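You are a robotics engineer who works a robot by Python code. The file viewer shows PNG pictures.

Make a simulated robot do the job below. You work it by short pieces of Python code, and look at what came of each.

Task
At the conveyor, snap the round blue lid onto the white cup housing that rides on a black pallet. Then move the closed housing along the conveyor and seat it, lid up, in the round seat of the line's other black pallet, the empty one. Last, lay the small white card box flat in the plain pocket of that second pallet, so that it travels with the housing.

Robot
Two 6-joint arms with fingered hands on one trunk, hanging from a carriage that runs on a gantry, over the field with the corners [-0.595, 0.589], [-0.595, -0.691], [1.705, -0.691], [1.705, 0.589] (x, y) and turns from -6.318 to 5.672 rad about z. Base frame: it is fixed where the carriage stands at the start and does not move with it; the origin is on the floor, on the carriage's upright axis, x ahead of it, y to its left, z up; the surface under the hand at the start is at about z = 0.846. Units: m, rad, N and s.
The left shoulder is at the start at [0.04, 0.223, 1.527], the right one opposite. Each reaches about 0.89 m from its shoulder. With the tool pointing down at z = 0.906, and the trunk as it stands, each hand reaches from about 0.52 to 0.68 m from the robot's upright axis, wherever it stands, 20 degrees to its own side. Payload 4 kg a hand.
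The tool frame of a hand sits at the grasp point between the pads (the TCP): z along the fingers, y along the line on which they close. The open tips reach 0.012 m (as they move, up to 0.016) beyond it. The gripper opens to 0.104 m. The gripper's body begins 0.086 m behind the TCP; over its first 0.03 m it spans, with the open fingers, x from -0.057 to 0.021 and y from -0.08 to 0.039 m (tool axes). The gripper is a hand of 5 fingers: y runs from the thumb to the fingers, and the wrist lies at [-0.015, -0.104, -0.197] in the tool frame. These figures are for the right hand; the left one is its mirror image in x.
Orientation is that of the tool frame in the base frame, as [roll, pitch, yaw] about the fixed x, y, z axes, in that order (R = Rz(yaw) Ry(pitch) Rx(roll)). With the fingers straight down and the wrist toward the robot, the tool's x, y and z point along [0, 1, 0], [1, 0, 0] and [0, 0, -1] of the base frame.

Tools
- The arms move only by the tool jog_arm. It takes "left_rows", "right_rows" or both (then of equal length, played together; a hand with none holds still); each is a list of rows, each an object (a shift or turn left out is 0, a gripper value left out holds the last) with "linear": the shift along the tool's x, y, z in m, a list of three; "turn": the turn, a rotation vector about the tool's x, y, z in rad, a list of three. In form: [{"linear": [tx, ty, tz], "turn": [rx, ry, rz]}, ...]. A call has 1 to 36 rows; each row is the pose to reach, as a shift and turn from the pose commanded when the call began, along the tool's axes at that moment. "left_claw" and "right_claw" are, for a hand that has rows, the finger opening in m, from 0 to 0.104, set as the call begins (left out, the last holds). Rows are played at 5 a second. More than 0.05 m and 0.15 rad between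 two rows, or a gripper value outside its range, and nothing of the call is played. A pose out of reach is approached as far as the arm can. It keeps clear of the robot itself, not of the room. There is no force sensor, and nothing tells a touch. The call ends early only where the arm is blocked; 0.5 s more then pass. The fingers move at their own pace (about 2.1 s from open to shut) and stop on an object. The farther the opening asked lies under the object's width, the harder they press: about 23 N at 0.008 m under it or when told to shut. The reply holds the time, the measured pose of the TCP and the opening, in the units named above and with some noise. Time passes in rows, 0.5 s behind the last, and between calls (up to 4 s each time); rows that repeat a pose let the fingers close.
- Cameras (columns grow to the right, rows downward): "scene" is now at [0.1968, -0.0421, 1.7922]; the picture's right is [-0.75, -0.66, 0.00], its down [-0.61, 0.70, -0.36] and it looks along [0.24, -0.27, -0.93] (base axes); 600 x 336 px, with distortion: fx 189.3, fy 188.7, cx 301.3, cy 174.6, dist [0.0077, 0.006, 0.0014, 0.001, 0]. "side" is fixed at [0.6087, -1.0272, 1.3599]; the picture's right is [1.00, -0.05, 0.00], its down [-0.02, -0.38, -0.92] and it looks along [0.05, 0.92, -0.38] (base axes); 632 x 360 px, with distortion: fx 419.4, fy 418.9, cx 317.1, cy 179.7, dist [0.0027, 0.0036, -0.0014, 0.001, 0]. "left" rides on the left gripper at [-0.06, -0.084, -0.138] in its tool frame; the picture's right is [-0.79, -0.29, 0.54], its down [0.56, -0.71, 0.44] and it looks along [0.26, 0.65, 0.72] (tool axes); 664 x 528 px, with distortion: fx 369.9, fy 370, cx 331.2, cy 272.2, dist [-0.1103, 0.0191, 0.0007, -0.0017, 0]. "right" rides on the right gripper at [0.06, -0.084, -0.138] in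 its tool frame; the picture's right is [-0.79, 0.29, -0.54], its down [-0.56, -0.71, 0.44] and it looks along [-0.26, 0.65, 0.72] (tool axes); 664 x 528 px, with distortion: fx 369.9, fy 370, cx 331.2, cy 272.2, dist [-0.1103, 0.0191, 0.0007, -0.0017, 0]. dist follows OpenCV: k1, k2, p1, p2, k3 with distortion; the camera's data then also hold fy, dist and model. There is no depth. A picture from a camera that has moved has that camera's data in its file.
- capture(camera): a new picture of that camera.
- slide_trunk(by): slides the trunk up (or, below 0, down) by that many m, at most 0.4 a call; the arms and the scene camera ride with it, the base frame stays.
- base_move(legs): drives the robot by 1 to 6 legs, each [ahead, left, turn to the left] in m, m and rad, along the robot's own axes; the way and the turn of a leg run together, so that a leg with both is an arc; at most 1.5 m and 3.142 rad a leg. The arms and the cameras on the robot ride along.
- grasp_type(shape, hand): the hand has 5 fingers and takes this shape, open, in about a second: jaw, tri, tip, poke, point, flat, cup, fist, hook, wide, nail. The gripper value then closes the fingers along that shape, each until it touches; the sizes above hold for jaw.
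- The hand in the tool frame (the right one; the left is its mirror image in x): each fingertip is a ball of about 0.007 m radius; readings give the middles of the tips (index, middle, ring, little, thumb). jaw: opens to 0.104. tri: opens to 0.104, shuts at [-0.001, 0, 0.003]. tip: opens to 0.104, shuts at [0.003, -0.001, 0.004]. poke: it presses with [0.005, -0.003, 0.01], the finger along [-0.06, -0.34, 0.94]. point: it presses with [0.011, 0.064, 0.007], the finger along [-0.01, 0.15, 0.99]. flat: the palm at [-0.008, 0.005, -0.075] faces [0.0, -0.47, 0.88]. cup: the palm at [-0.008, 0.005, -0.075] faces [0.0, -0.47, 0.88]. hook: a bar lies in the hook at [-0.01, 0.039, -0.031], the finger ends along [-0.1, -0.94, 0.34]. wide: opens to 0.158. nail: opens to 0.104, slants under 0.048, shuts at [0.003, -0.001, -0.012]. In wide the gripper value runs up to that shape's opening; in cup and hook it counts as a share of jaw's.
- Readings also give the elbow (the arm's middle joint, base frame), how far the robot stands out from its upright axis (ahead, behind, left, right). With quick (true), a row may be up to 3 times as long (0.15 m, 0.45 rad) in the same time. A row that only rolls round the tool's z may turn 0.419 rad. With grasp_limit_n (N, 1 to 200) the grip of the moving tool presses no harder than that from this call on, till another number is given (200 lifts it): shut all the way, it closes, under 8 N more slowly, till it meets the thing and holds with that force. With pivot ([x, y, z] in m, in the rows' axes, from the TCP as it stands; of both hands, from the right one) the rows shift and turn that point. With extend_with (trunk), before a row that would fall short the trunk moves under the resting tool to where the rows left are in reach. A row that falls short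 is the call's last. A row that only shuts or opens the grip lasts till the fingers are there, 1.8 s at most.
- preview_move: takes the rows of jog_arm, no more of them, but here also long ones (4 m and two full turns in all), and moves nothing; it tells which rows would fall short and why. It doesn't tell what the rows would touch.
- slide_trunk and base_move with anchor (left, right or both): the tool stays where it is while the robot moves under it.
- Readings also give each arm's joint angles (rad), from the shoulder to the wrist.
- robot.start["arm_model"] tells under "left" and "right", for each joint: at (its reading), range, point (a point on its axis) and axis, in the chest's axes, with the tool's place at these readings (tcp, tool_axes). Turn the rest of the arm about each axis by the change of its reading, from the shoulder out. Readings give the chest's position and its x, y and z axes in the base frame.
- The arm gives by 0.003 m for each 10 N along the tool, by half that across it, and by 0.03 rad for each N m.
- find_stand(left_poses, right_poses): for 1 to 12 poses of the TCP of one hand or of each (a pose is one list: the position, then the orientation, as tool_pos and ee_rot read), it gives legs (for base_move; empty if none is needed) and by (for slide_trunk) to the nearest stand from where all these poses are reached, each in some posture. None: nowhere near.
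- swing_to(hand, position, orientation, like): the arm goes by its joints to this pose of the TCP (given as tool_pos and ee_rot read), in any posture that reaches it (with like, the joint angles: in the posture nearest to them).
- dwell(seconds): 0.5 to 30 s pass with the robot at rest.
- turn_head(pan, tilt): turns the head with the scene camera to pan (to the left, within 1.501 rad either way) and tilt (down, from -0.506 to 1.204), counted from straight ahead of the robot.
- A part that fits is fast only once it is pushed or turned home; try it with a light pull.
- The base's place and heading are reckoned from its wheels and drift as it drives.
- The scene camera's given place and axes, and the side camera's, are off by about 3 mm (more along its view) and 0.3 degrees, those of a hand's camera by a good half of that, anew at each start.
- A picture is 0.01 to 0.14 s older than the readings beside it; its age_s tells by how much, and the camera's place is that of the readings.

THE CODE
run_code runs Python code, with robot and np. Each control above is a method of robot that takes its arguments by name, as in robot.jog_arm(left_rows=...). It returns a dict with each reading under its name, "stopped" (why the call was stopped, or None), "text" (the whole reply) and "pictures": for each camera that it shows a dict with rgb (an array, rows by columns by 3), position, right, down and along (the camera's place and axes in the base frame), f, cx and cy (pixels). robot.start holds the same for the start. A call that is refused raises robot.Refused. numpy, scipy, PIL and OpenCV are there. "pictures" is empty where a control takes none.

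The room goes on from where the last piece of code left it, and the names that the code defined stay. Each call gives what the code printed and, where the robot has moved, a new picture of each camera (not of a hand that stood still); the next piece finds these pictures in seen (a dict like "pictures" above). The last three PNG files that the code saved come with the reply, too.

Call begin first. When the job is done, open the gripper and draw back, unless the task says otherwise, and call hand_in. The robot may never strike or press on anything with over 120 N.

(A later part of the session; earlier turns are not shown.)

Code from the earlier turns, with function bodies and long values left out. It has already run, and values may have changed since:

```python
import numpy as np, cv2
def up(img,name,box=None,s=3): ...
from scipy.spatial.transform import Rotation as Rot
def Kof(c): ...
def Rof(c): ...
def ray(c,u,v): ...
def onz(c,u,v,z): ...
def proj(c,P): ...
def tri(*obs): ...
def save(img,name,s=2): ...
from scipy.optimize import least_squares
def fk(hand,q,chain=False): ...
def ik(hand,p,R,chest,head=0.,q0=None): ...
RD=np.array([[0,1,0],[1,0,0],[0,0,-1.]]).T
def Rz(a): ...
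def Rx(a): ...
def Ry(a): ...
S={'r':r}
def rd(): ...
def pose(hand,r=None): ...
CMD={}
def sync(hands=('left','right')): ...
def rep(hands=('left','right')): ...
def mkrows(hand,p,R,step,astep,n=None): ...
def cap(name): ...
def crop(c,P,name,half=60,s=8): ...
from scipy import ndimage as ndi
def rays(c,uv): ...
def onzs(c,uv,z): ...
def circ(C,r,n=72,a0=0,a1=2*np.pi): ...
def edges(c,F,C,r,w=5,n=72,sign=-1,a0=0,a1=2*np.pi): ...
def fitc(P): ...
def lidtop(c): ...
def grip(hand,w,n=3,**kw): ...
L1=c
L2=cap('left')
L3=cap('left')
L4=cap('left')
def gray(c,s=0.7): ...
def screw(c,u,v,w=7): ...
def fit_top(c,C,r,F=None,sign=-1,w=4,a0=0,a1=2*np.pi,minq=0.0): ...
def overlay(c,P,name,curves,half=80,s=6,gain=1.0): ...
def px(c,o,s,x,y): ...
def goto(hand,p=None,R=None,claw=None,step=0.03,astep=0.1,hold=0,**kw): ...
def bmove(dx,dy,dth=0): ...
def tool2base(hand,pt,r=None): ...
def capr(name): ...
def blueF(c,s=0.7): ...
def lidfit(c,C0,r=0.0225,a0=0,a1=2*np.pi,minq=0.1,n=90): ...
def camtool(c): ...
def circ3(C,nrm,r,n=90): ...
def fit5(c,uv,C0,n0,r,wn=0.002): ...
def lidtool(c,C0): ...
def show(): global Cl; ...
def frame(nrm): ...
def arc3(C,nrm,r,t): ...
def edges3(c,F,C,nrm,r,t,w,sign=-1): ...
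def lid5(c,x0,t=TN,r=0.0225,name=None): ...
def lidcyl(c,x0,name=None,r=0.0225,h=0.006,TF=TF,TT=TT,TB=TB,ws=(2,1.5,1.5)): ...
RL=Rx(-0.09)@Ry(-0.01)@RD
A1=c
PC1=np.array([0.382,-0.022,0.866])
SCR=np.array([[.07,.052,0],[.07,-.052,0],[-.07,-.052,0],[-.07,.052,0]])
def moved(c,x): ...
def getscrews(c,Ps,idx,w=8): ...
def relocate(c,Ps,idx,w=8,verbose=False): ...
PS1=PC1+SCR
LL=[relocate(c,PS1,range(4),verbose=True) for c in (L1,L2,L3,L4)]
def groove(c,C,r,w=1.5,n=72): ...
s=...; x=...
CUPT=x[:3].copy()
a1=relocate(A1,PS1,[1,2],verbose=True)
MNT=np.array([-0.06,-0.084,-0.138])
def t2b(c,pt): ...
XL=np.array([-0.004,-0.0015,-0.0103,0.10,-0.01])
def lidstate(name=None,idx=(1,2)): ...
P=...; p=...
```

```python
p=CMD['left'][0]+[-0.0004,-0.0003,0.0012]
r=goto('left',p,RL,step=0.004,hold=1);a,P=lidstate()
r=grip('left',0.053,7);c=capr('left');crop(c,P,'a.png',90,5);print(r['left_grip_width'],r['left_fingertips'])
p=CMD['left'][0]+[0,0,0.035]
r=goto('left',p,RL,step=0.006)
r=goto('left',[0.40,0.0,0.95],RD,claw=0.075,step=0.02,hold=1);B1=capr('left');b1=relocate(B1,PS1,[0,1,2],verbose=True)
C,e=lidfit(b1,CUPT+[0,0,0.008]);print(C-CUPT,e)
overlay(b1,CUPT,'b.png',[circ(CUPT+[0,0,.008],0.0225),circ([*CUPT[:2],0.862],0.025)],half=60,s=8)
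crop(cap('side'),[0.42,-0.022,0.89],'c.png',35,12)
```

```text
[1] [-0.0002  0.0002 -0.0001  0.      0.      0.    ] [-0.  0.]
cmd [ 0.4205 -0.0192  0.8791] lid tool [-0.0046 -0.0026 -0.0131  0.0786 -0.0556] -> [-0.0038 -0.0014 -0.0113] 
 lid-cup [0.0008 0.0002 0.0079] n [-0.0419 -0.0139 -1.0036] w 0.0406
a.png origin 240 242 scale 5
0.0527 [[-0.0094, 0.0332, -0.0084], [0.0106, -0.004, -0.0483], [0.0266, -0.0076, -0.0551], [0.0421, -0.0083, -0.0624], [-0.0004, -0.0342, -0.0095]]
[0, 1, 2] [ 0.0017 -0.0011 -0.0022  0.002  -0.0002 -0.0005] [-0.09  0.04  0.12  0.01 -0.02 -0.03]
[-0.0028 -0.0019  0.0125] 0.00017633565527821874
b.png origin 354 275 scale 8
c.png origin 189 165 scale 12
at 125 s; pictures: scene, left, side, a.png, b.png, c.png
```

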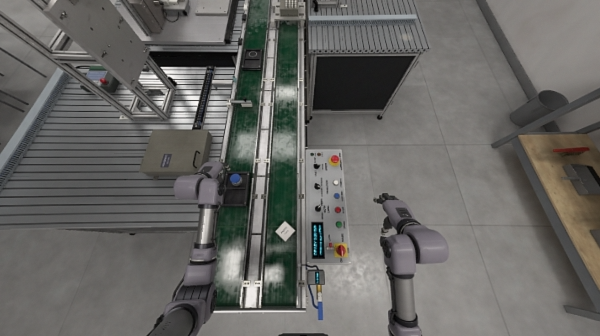

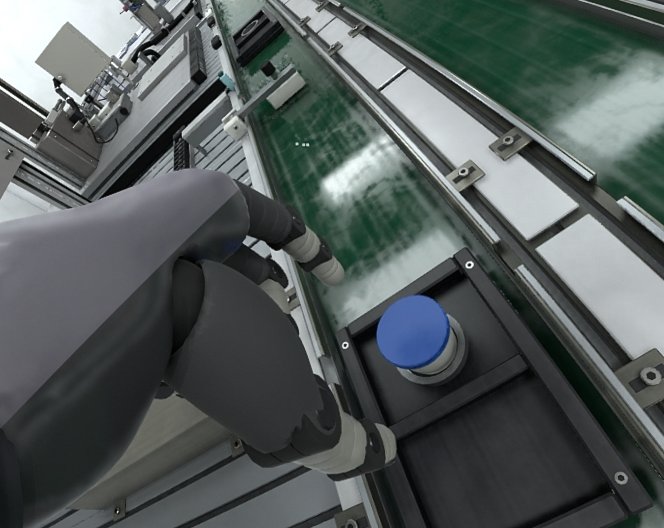

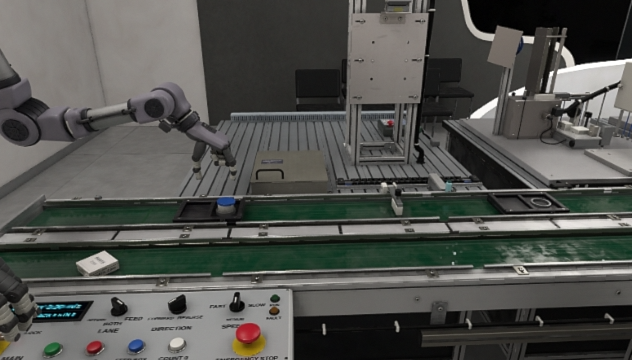

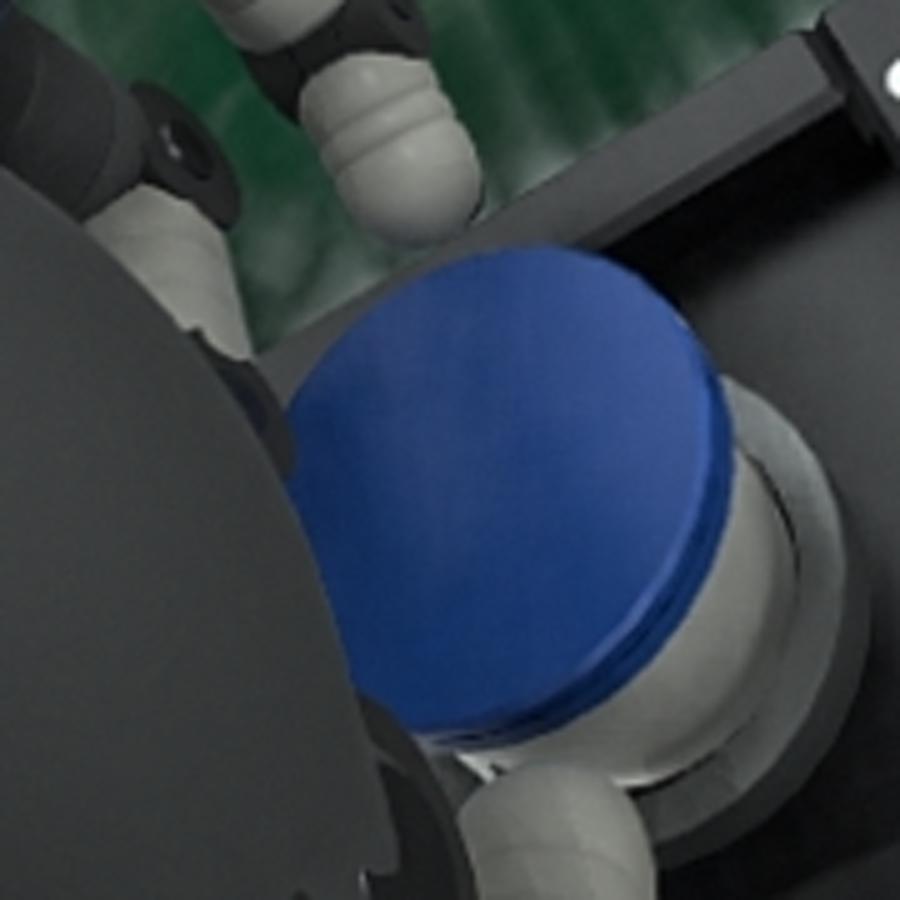

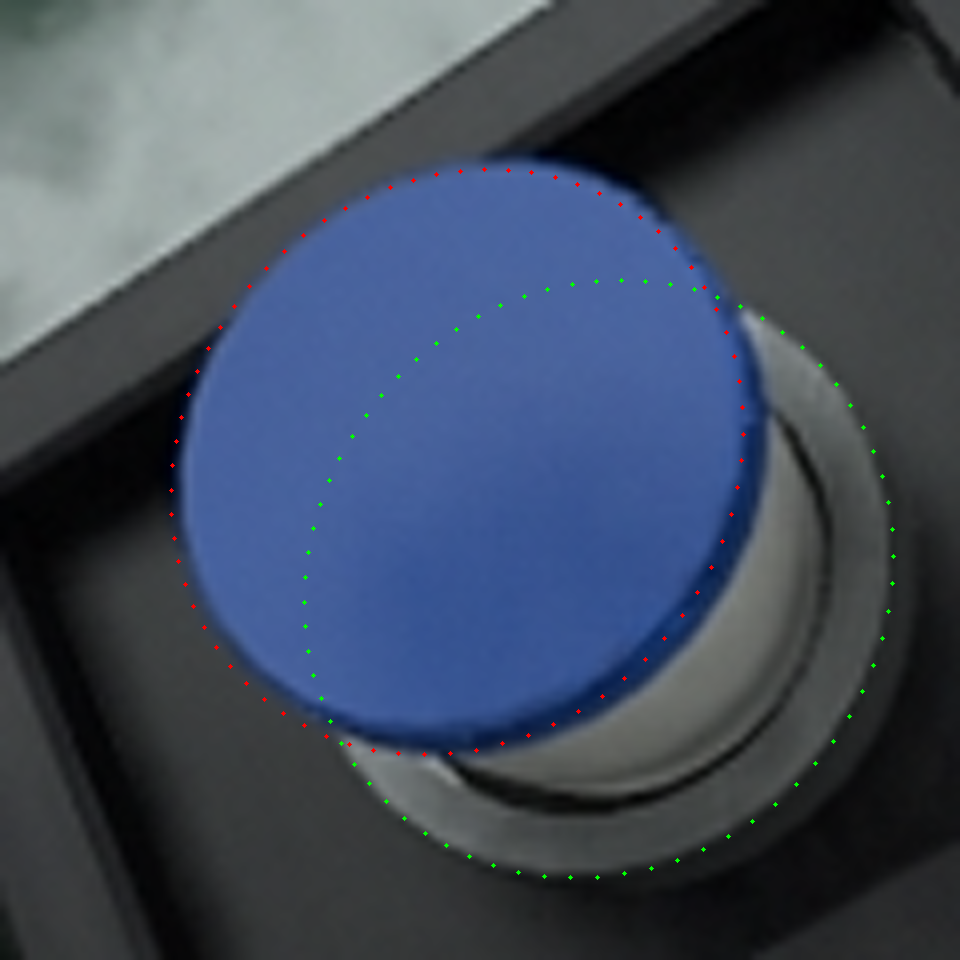

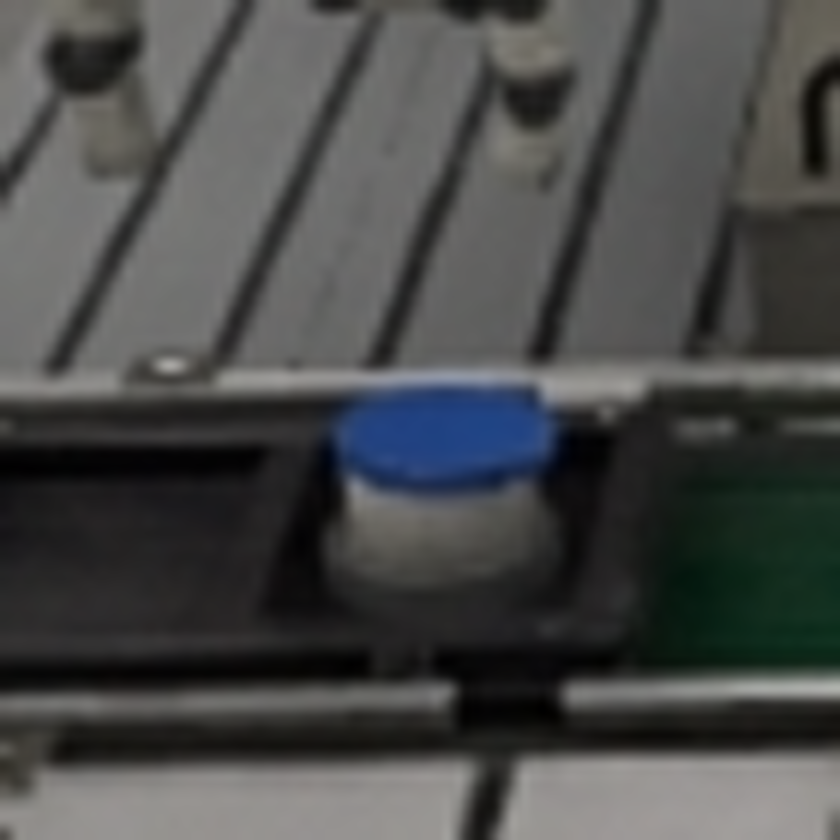

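```python
def lidmulti(cs,x0,free_tilt=True):
    x=np.array(x0,float);t=np.linspace(0,2*np.pi,90,endpoint=False)
    Fs=[ndi.gaussian_filter(c['rgb'][...,2].astype(float)-0.55*c['rgb'][...,0]-0.25*c['rgb'][...,1],0.6) for c in cs]
    for w in (4,2.5,1.5):
        U=[edges3(c,F,x[:3],[x[4],x[5],1],x[3],t,w) for c,F in zip(cs,Fs)]
        D=[rays(c,u[g>0.4*np.median(g)]) for c,(u,g) in zip(cs,U)]
        def f(y):
            n=np.array([y[4],y[5],1]);o=[]
            for c,d in zip(cs,D):
                tt=((y[:3]-c['position'])@n)/(d@n);o.append(np.linalg.norm(c['position']+d*tt[:,None]-y[:3],axis=1)-y[3])
            return np.r_[np.concatenate(o),(0.001 if free_tilt else 1)*y[4:]]
        s=least_squares(f,x,loss='cauchy',f_scale=0.0001,x_scale=[.001]*4+[.02]*2);x=s.x
    return x,np.median(abs(s.fun))
def views():
    goto('left',[0.40,0.0,0.955],RD,step=0.02,hold=1);b1=relocate(capr('left'),PS1,[0,1,2])
    goto('left',[0.36,0.02,0.955],Ry(-0.3)@RD,hold=1);b2=relocate(capr('left'),PS1,[0,1,2])
    goto('left',[0.45,0.03,0.99],Ry(0.25)@RD,hold=1);b3=relocate(capr('left'),PS1,[0,1])
    return b1,b2,b3
V1=views()
x,e=lidmulti(V1,[0.4215,-0.022,0.891,0.0225,0,0]);print(x,x[:3]-CUPT,e);XR=x
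for c,nm in zip(V1[1:],('a.png','b.png')):
    overlay(c,CUPT,nm,[circ3(x[:3],[x[4],x[5],1],x[3]),circ([*CUPT[:2],0.862],0.025)],half=55,s=8)
```

```text
[ 0.4241 -0.022   0.8873  0.0231  0.0436 -0.0015] [0.0034 0.0001 0.0034] 0.00010772484750555186
a.png origin 384 251 scale 8
b.png origin 438 302 scale 8
at 129 s; pictures: scene, left, side, a.png, b.png
```

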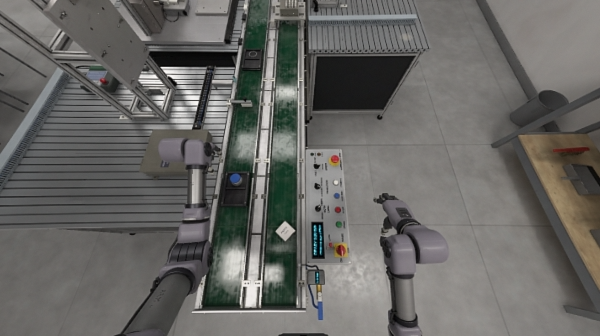

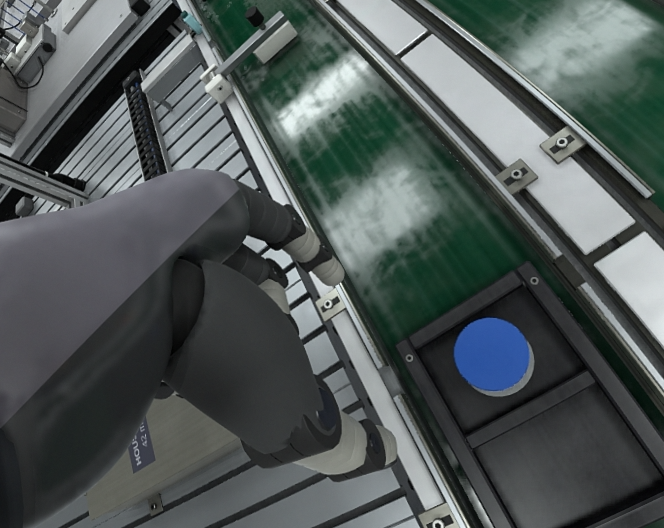

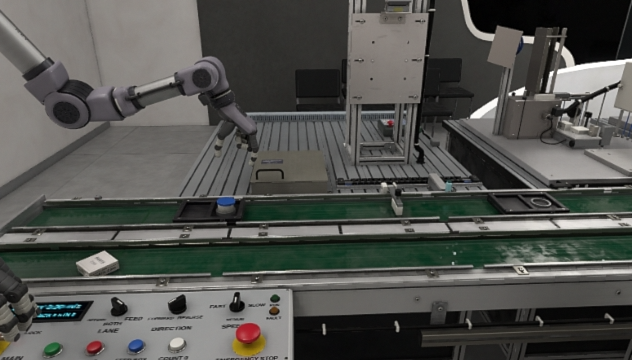

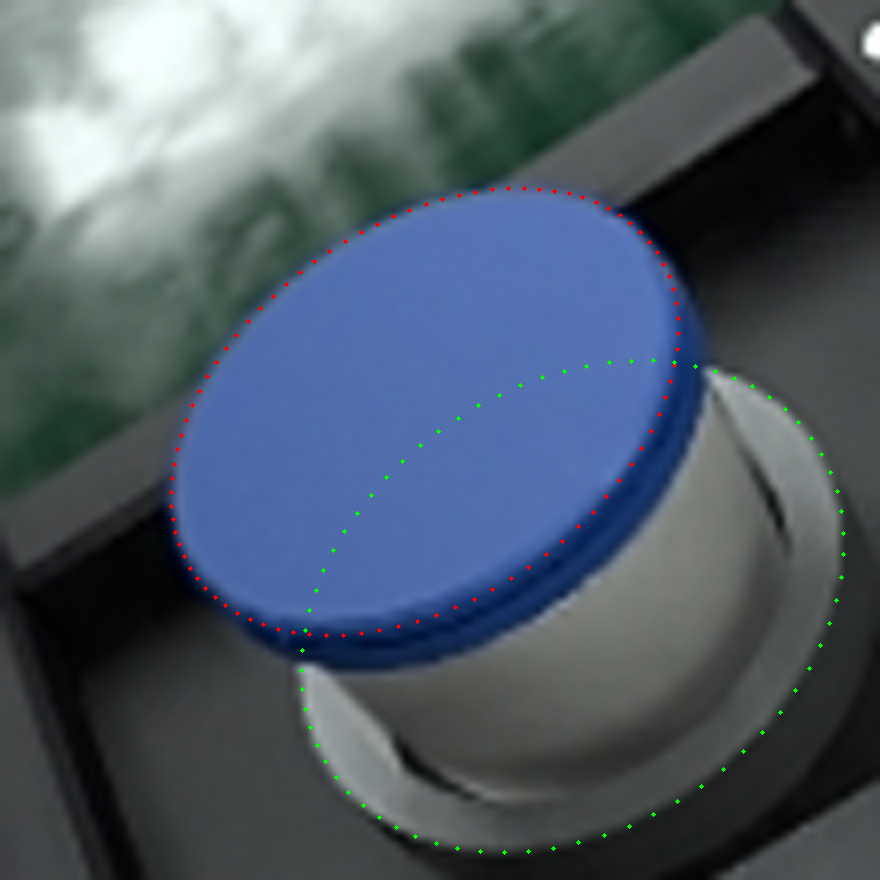

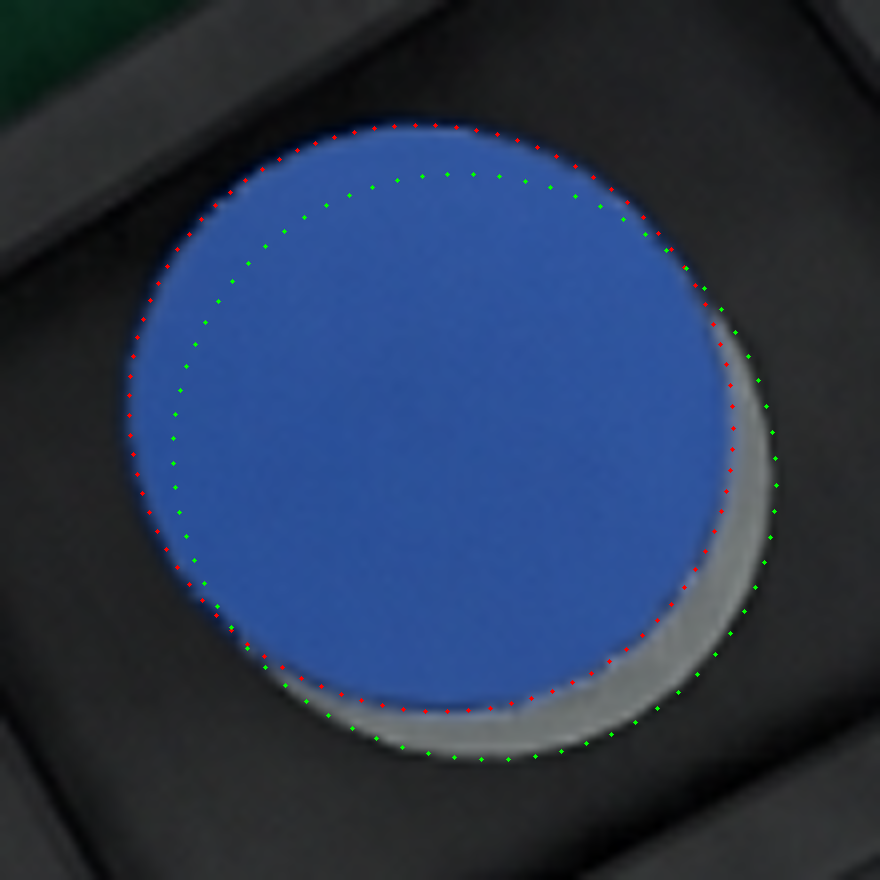

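```python
RS=Rz(0.45)@Rx(0.6)@RD
pS=np.array([0.42,-0.26,1.01])-RS@MNT;print(pS,ik('left',pS,RS,S['r']['chest position']))
r=goto('left',[0.44,-0.03,0.99],RD)
pv=robot.preview_move(left_rows=mkrows('left',pS,RS,0.03,0.1));print(pv['text'])
```

```text
[ 0.4402 -0.1087  0.93  ] (array([ 0.3583, -0.3211,  0.    ,  0.9597, -1.1887, -1.2056,  0.7033]), 1.0323134483502958e-11)
left hand would fall short: row 5, 6, 7, 8 (row 5: the arm would meet the robot's body; short by 0.014 m and 0.105 rad; the last pose is in reach with the trunk moved by 0.05 m; with extend_with the robot looks for a place from which the rows are in reach)
left fingertips at the last pose, as now bent (base frame): [[0.482, -0.094, 0.922], [0.445, -0.127, 0.975], [0.438, -0.12, 0.99], [0.432, -0.112, 1.005], [0.398, -0.127, 0.927]]
at 130 s; pictures: scene, left, side
```

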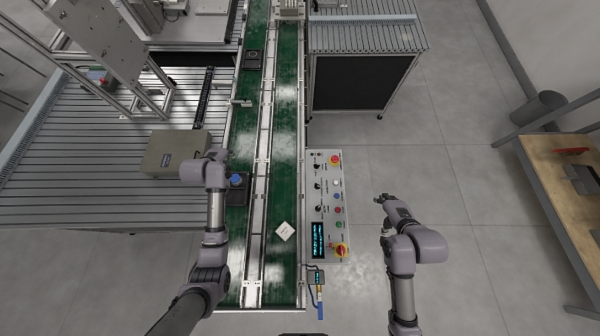

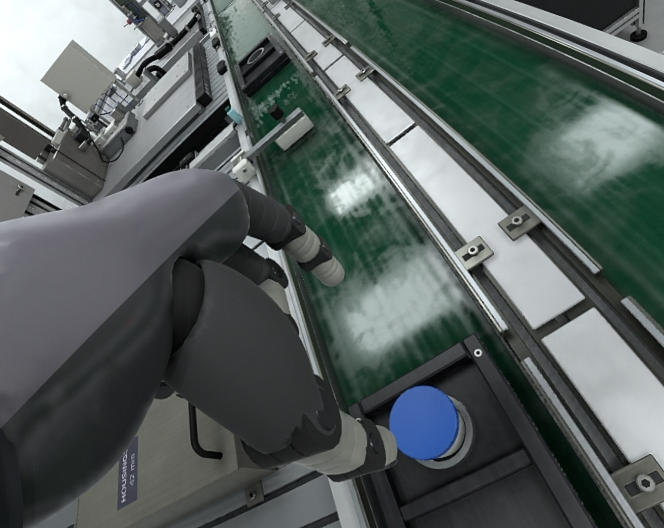

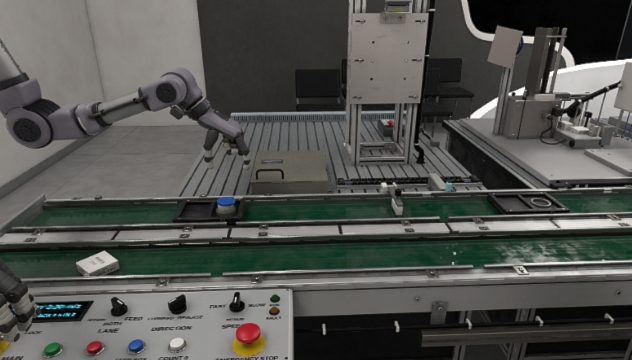

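```python
def camat(p,R):
    ct=camtool(c);d=dict(ct);d['position']=np.array(p)+R@MNT;M=R@Rof(ct);d['right'],d['down'],d['along']=M[:,0],M[:,1],M[:,2];return d
c=B1
bmove(0.0,-0.10)
for yaw in (0.45,0.8,1.0,1.15):
    RS=Rz(yaw)@Rx(0.6)@RD;pS=np.array([0.42,-0.24,1.0])-RS@MNT
    print(yaw,pS,proj(camat(pS,RS),CUPT),ik('left',pS,RS,S['r']['chest position']))
```

```text
0.45 [ 0.4402 -0.0887  0.92  ] [[345.0221 390.8741]] (array([ 0.3319, -0.1065,  0.    ,  1.0411, -0.9655, -1.1256,  0.5884]), 9.149077439958599e-09)
0.8 [ 0.3871 -0.091   0.92  ] [[341.0505 274.0626]] (array([ 0.3197, -0.129 ,  0.    ,  1.0541, -0.991 , -1.3969,  0.8267]), 3.0428358546357666e-08)
1.0 [ 0.3581 -0.1005  0.92  ] [[347.2036 208.6418]] (array([ 0.3193, -0.1448,  0.    ,  1.0547, -0.9794, -1.5516,  0.9604]), 1.934308339779287e-13)
1.15 [ 0.338  -0.1113  0.92  ] [[356.0326 158.5104]] (array([ 0.3221, -0.1576,  0.    ,  1.052 , -0.9577, -1.6653,  1.0643]), 3.727436354722287e-12)
at 131 s; pictures: scene, right, left, side
```

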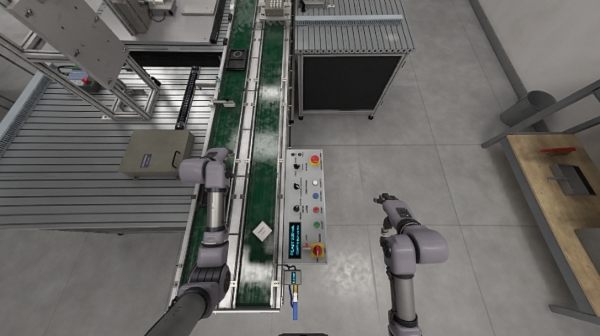

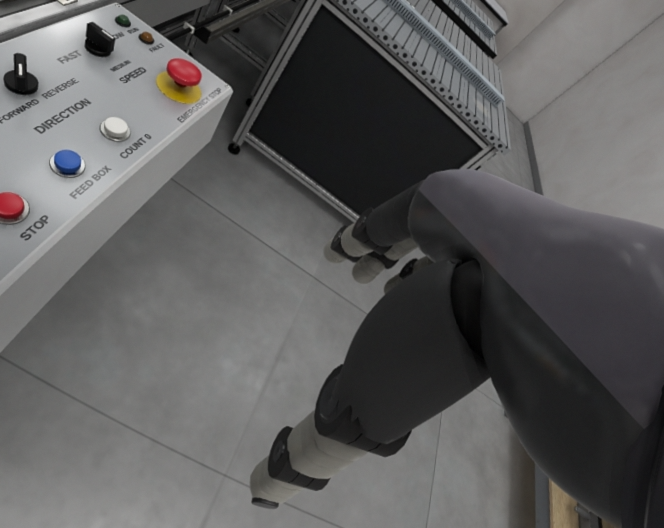

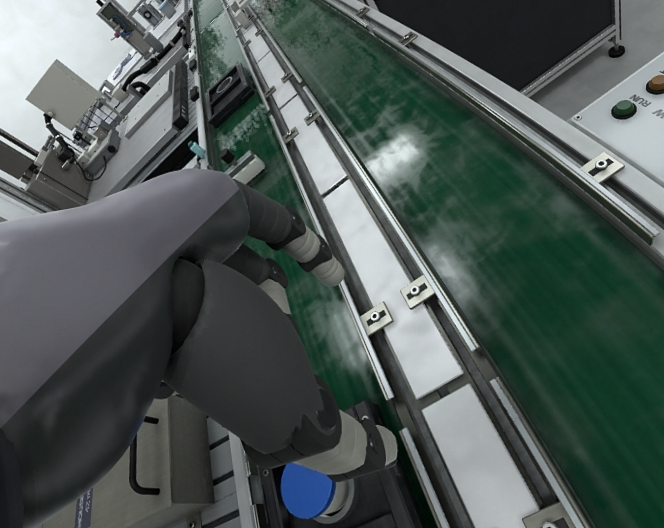

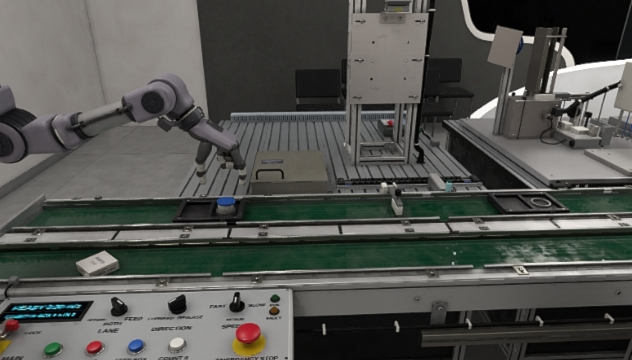

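```python
RS=Rz(0.6)@Rx(0.9)@RD;pS=np.array([0.42,-0.23,0.985])-RS@MNT
print(pS,proj(camat(pS,RS),CUPT),ik('left',pS,RS,S['r']['chest position']))
pv=robot.preview_move(left_rows=mkrows('left',pS,RS,0.03,0.1));print(pv['text'])
if 'short' not in pv['text']:
    goto('left',pS,RS,hold=1);c=capr('left');W1=relocate(c,PS1,[0,1,2,3],w=6,verbose=True)
    overlay(W1,CUPT,'a.png',[circ([*CUPT[:2],0.862],0.025)],half=55,s=9)
```

```text
[ 0.4072 -0.0626  0.9462] [[415.511  300.9672]] (array([ 0.387 , -0.1106,  0.    ,  0.8977, -1.1936, -1.3521,  0.6486]), 3.6848868812243624e-11)
every row is in reach
left fingertips at the last pose, as now bent (base frame): [[0.444, -0.041, 0.937], [0.422, -0.092, 0.984], [0.417, -0.09, 1.001], [0.413, -0.087, 1.018], [0.368, -0.088, 0.945]]
[0, 1, 2, 3] [ 0.003   0.0056  0.0043 -0.0289  0.019   0.0009] [ 2.62 -2.72 -1.85  1.42  1.42 -0.54 -1.99  1.51]
a.png origin 359 252 scale 9
at 134 s; pictures: scene, left, side, a.png
```

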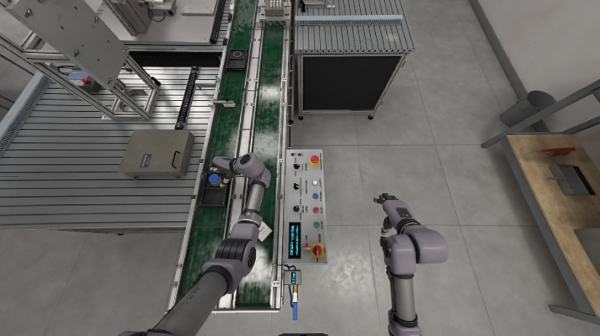

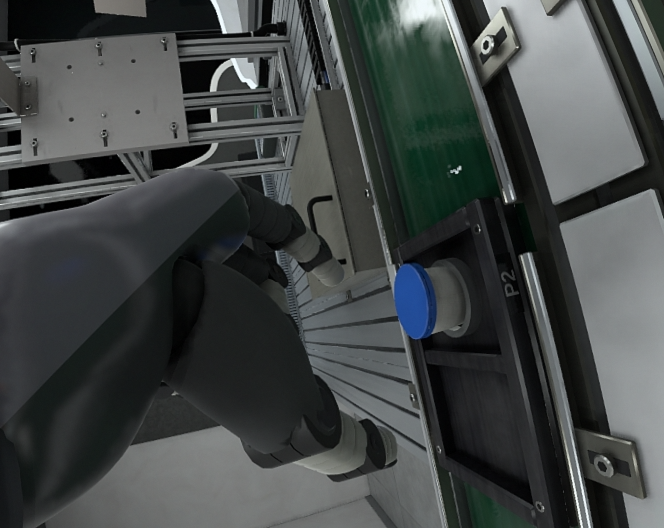

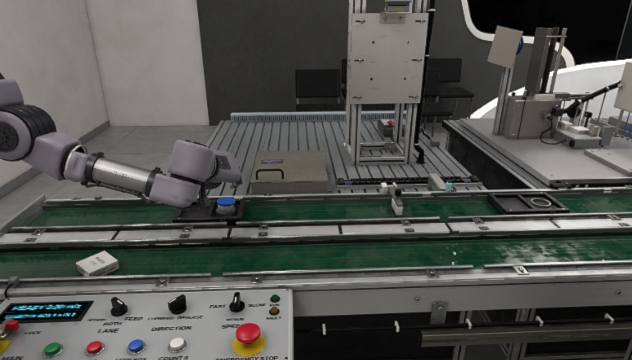

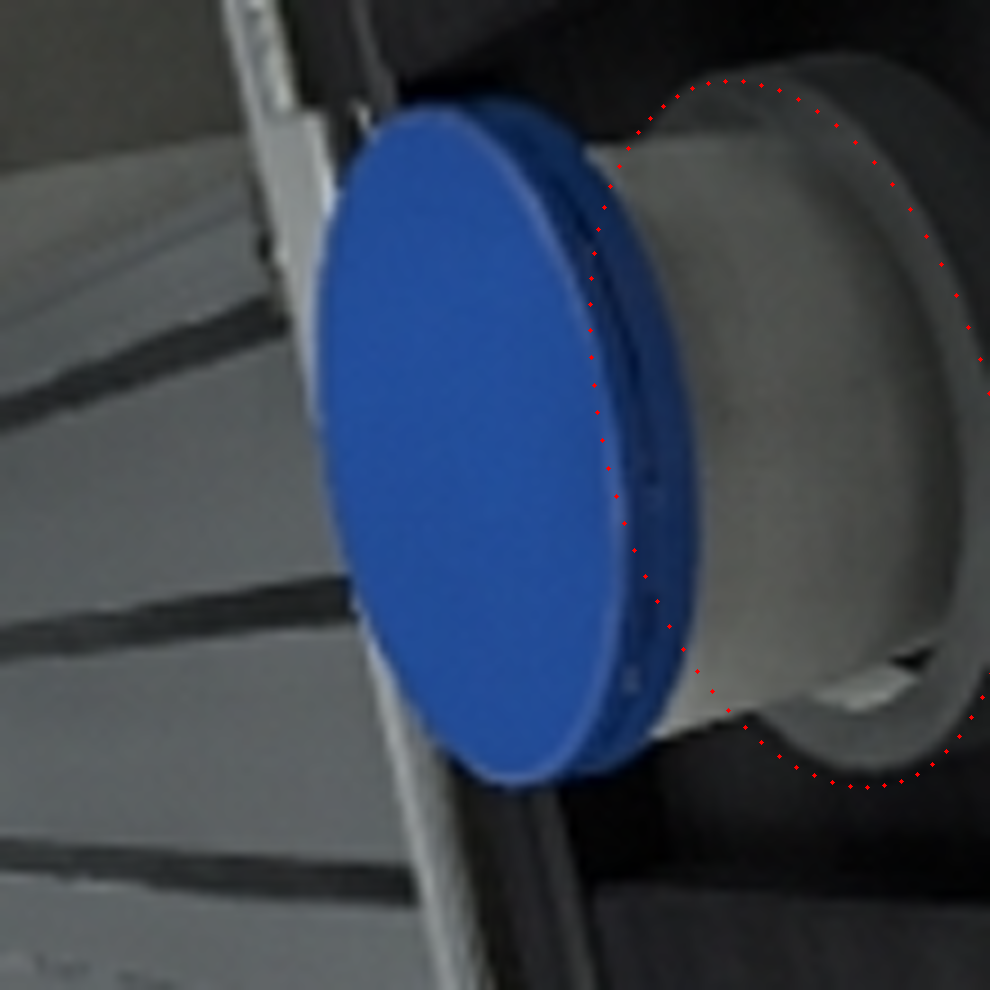

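```python
W1=relocate(c,PS1,[1,2,3],w=5,verbose=True)
x,e=lidmulti([W1,*V1],XR);print(x,x[:3]-CUPT,e);XR=x
goto('left',[0.41,-0.03,0.96],RD,claw=0.054)
goto('left',[0.4235,-0.013,0.905],RD,step=0.012,hold=1)
def lidnow(z=None,name=None,idx=(1,)):
    c=capr('left');a=relocate(c,PS1,idx)
    z=XR[2] if z is None else z
    I=c['rgb'].astype(float);F=ndi.gaussian_filter(I[...,2]-0.55*I[...,0]-0.25*I[...,1],0.6)
    C=XR[:3].copy();C[2]=z;rr=XR[3]
    t=np.radians(np.r_[np.arange(-75,-15,2),np.arange(20,60,2)])
    for w in (5,3,2):
        uv,g=edges3(a,F,C,[0,0,1],rr,t,w);P=onzs(a,uv,z)
        s=least_squares(lambda y:np.linalg.norm(P[:,:2]-y,axis=1)-rr,C[:2],loss='soft_l1',f_scale=0.0001,x_scale=0.001);C[:2]=s.x
    tips=np.array([t2b(a,q)[0] for q in np.array(S['r']['left_fingertips'])[[0,4]]])
    print(CMD['left'][0],'lid-cup',C-CUPT,'tips',tips.ravel())
    if name: overlay(a,C,name,[circ(C,rr),circ([*CUPT[:2],0.862],0.025),tips],half=90,s=5)
    return a,C,tips
a,C,tips=lidnow(name='a.png')
```

```text
[1, 2, 3] [ 0.0013  0.003   0.0002 -0.001   0.0049  0.0036] [ 0.05 -0.05 -0.1  -0.05  0.07  0.14]
[ 0.4241 -0.022   0.8874  0.0231  0.0461 -0.0014] [0.0033 0.0001 0.0035] 0.00014311378360913965
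[ 0.4235 -0.013   0.905 ] lid-cup [0.0025 0.0002 0.0035] tips [ 0.4568 -0.0248  0.9151  0.3893 -0.0174  0.9163]
a.png origin 279 264 scale 5
at 138 s; pictures: scene, left, side, a.png
```

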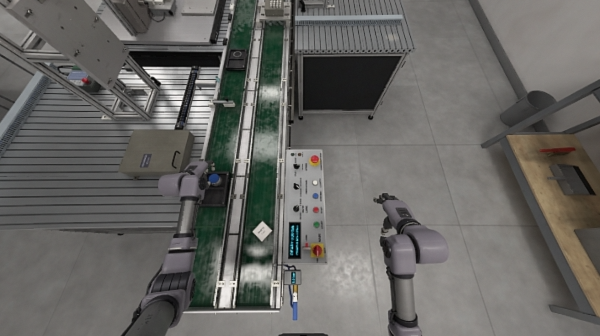

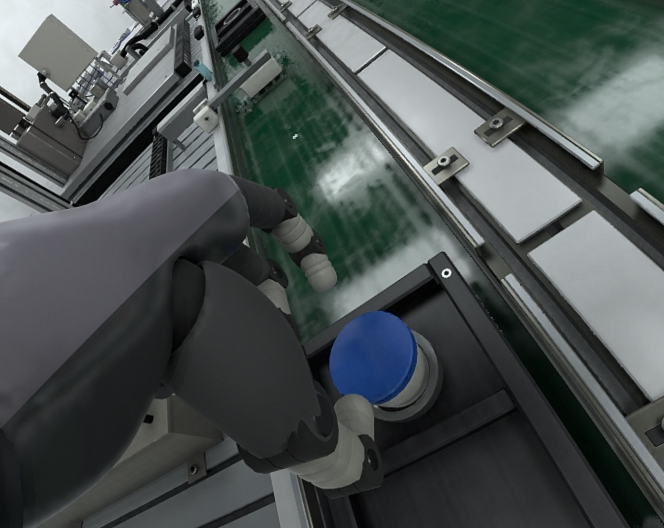

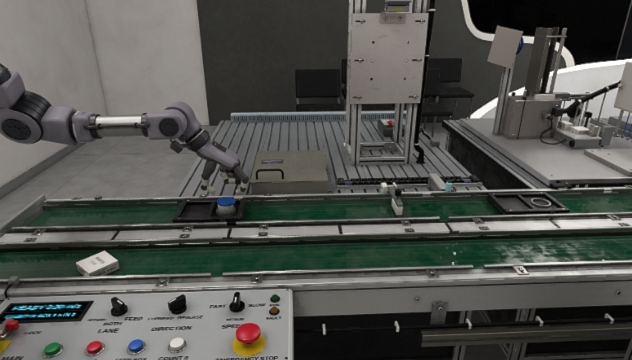

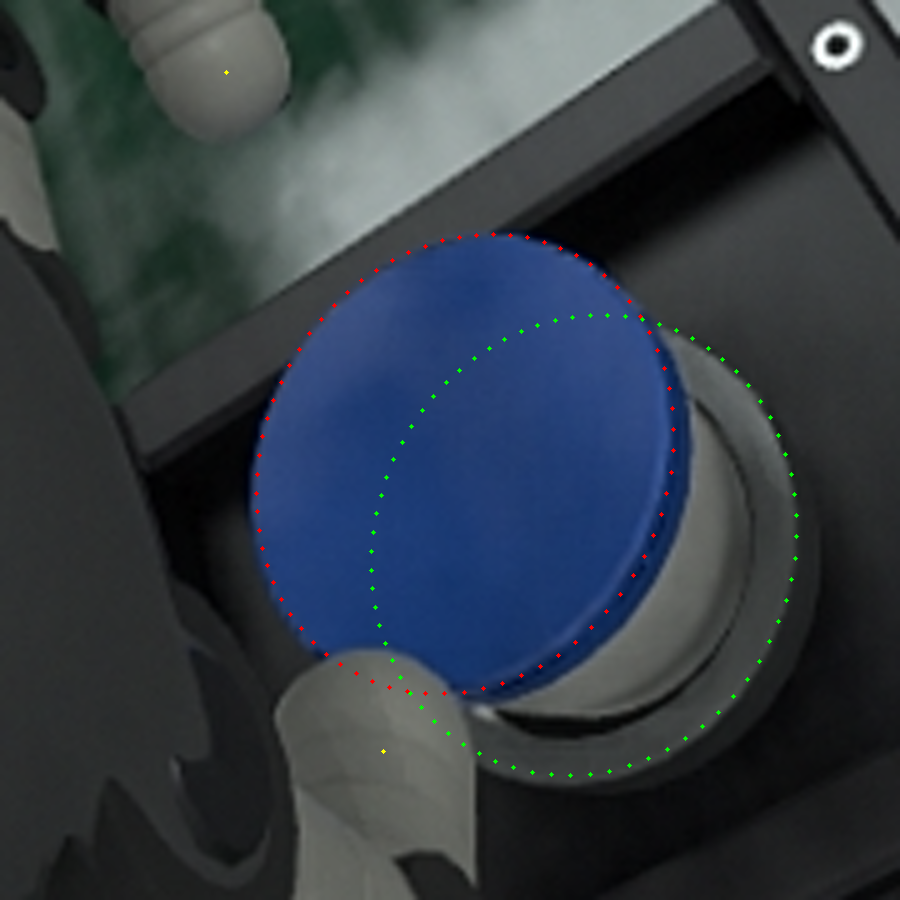

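```python
p=CMD['left'][0]+[0.0005,0.003,-0.0285]
goto('left',p,RD,step=0.006,hold=1)
a,C0,tips=lidnow(name='a.png')
for i in range(10):
    p=p+[-0.0007,0,0]
    goto('left',p,RD,hold=1)
    a,C,tips=lidnow(name='b.png')
    if C[0]<C0[0]-0.0012: break
```

```text
[ 0.424  -0.01    0.8765] lid-cup [ 0.0022 -0.0006  0.0035] tips [ 0.4596 -0.0213  0.8849  0.3921 -0.0139  0.8862]
a.png origin 256 246 scale 5
[ 0.4233 -0.01    0.8765] lid-cup [ 0.0022 -0.0003  0.0035] tips [ 0.4585 -0.0214  0.8844  0.391  -0.014   0.8857]
b.png origin 254 244 scale 5
[ 0.4226 -0.01    0.8765] lid-cup [0.0024 0.0002 0.0035] tips [ 0.4566 -0.0215  0.8855  0.3891 -0.0139  0.8868]
b.png origin 253 241 scale 5
[ 0.4219 -0.01    0.8765] lid-cup [0.0023 0.0002 0.0035] tips [ 0.4564 -0.0212  0.8845  0.3889 -0.0137  0.8858]
b.png origin 252 240 scale 5
[ 0.4212 -0.01    0.8765] lid-cup [0.0024 0.0002 0.0035] tips [ 0.4555 -0.0213  0.8852  0.388  -0.0139  0.8866]
b.png origin 252 239 scale 5
[ 0.4205 -0.01    0.8765] lid-cup [0.0024 0.0003 0.0035] tips [ 0.4546 -0.0213  0.8853  0.3871 -0.0138  0.8866]
b.png origin 252 237 scale 5
[ 0.4198 -0.01    0.8765] lid-cup [0.0023 0.0002 0.0035] tips [ 0.4537 -0.0213  0.8852  0.3862 -0.0138  0.8864]
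b.png origin 251 235 scale 5
[ 0.4191 -0.01    0.8765] lid-cup [0.0023 0.0001 0.0035] tips [ 0.4537 -0.0213  0.885   0.3862 -0.0137  0.8862]
b.png origin 251 235 scale 5
[ 0.4184 -0.01    0.8765] lid-cup [ 0.002  -0.0001  0.0035] tips [ 0.4529 -0.0213  0.8846  0.3854 -0.014   0.8858]
b.png origin 250 234 scale 5
[ 0.4177 -0.01    0.8765] lid-cup [0.0013 0.0002 0.0035] tips [ 0.4512 -0.0213  0.8856  0.3837 -0.0139  0.8869]
b.png origin 250 233 scale 5
[ 0.417  -0.01    0.8765] lid-cup [0.0001 0.0001 0.0035] tips [ 0.4508 -0.0201  0.8846  0.3833 -0.0126  0.8857]
b.png origin 252 232 scale 5
at 145 s; pictures: scene, left, side, a.png, b.png
```

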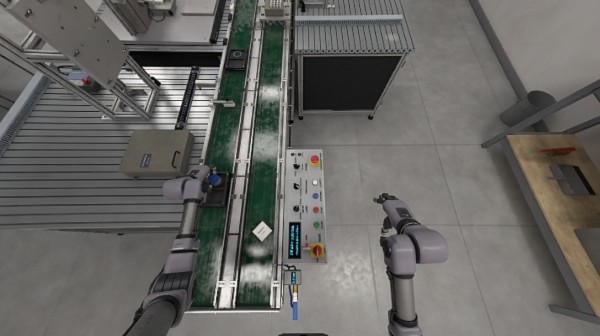

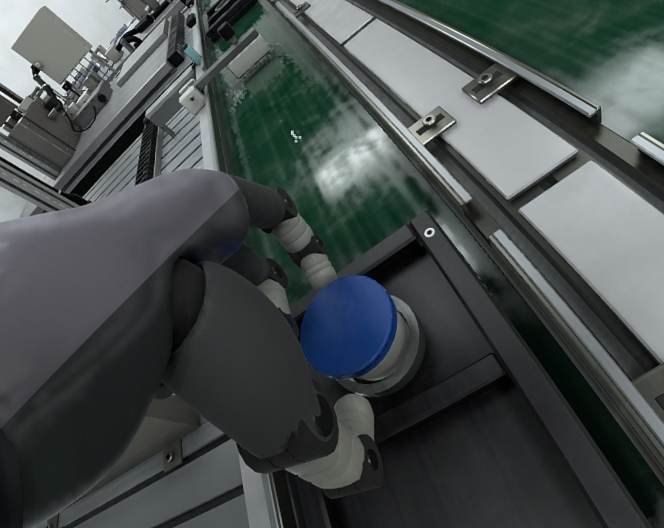

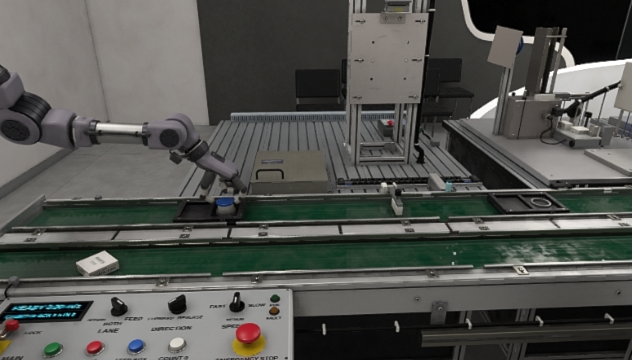

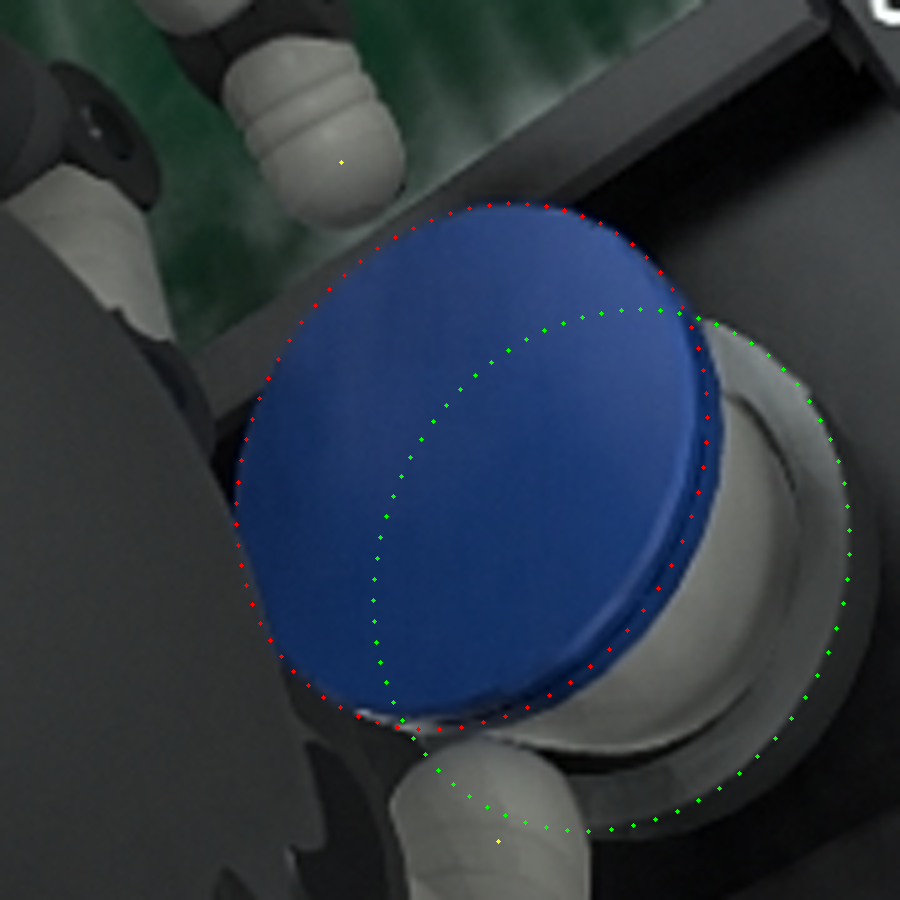

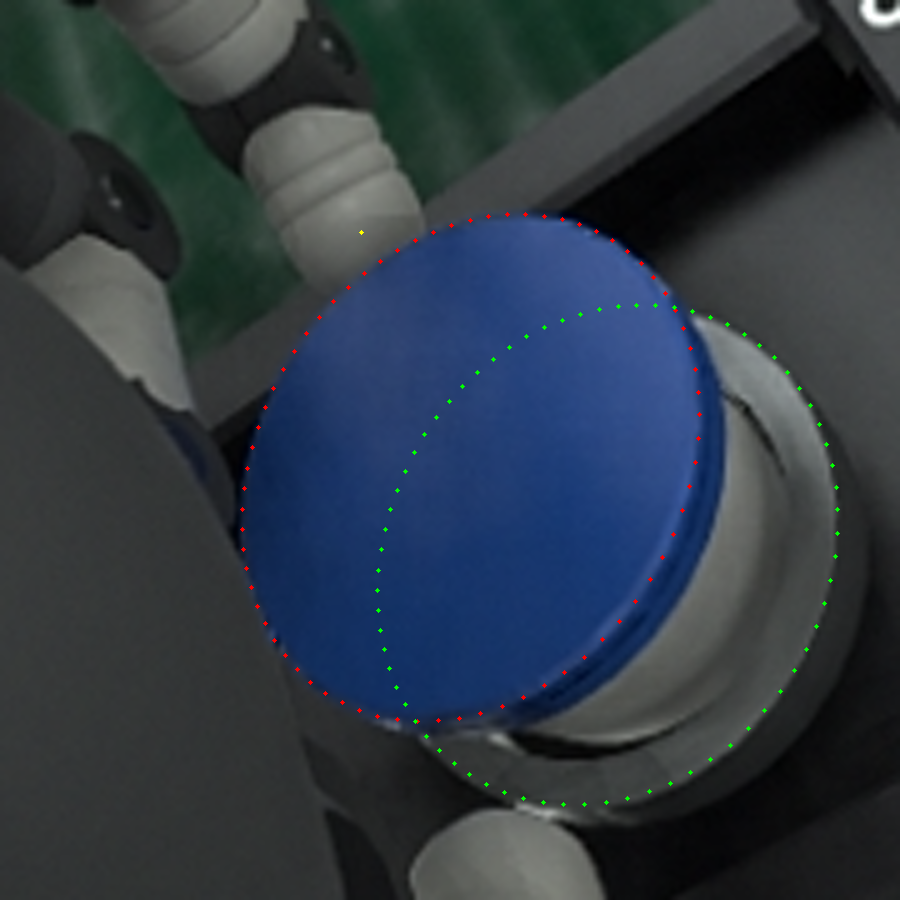

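```python
p=CMD['left'][0]+[0.0035,0,0];goto('left',p,RD,step=0.002,hold=1);a,C,tips=lidnow()
goto('left',p+[0,0,0.04],RD,step=0.008)
goto('left',[0.41,-0.03,0.96],RD,claw=0.075)
def sideview(name):
    goto('left',pS,RS,hold=1);c=capr('left');w=relocate(c,PS1,[1,2,3],w=5,verbose=True)
    overlay(w,CUPT,name,[circ([*CUPT[:2],0.862],0.025)],half=55,s=9);return w
W2=sideview('a.png')
goto('left',[0.41,-0.03,0.96],RD)
V2=views()
x,e=lidmulti([W2,*V2],[0.4215,-0.022,0.887,0.023,0,0]);print(x,x[:3]-CUPT,e);XR2=x
for c,nm in zip(V2[1:],('b.png','c.png')):
    overlay(c,CUPT,nm,[circ3(x[:3],[x[4],x[5],1],x[3]),circ([*CUPT[:2],0.862],0.025)],half=55,s=8)
```

```text
[ 0.4205 -0.01    0.8765] lid-cup [0.0001 0.0002 0.0035] tips [ 0.4542 -0.0205  0.8843  0.3867 -0.013   0.8855]
[1, 2, 3] [-0.0027  0.0001  0.0019  0.0019 -0.0096 -0.0085] [-0.09  0.1   0.18  0.11 -0.13 -0.3 ]
a.png origin 363 247 scale 9
[ 0.4216 -0.0221  0.8864  0.0231 -0.0053 -0.0036] [ 0.0009 -0.0001  0.0026] 0.0001148340465538765
b.png origin 382 254 scale 8
c.png origin 433 306 scale 8
at 158 s; pictures: scene, left, side, a.png, b.png, c.png
```

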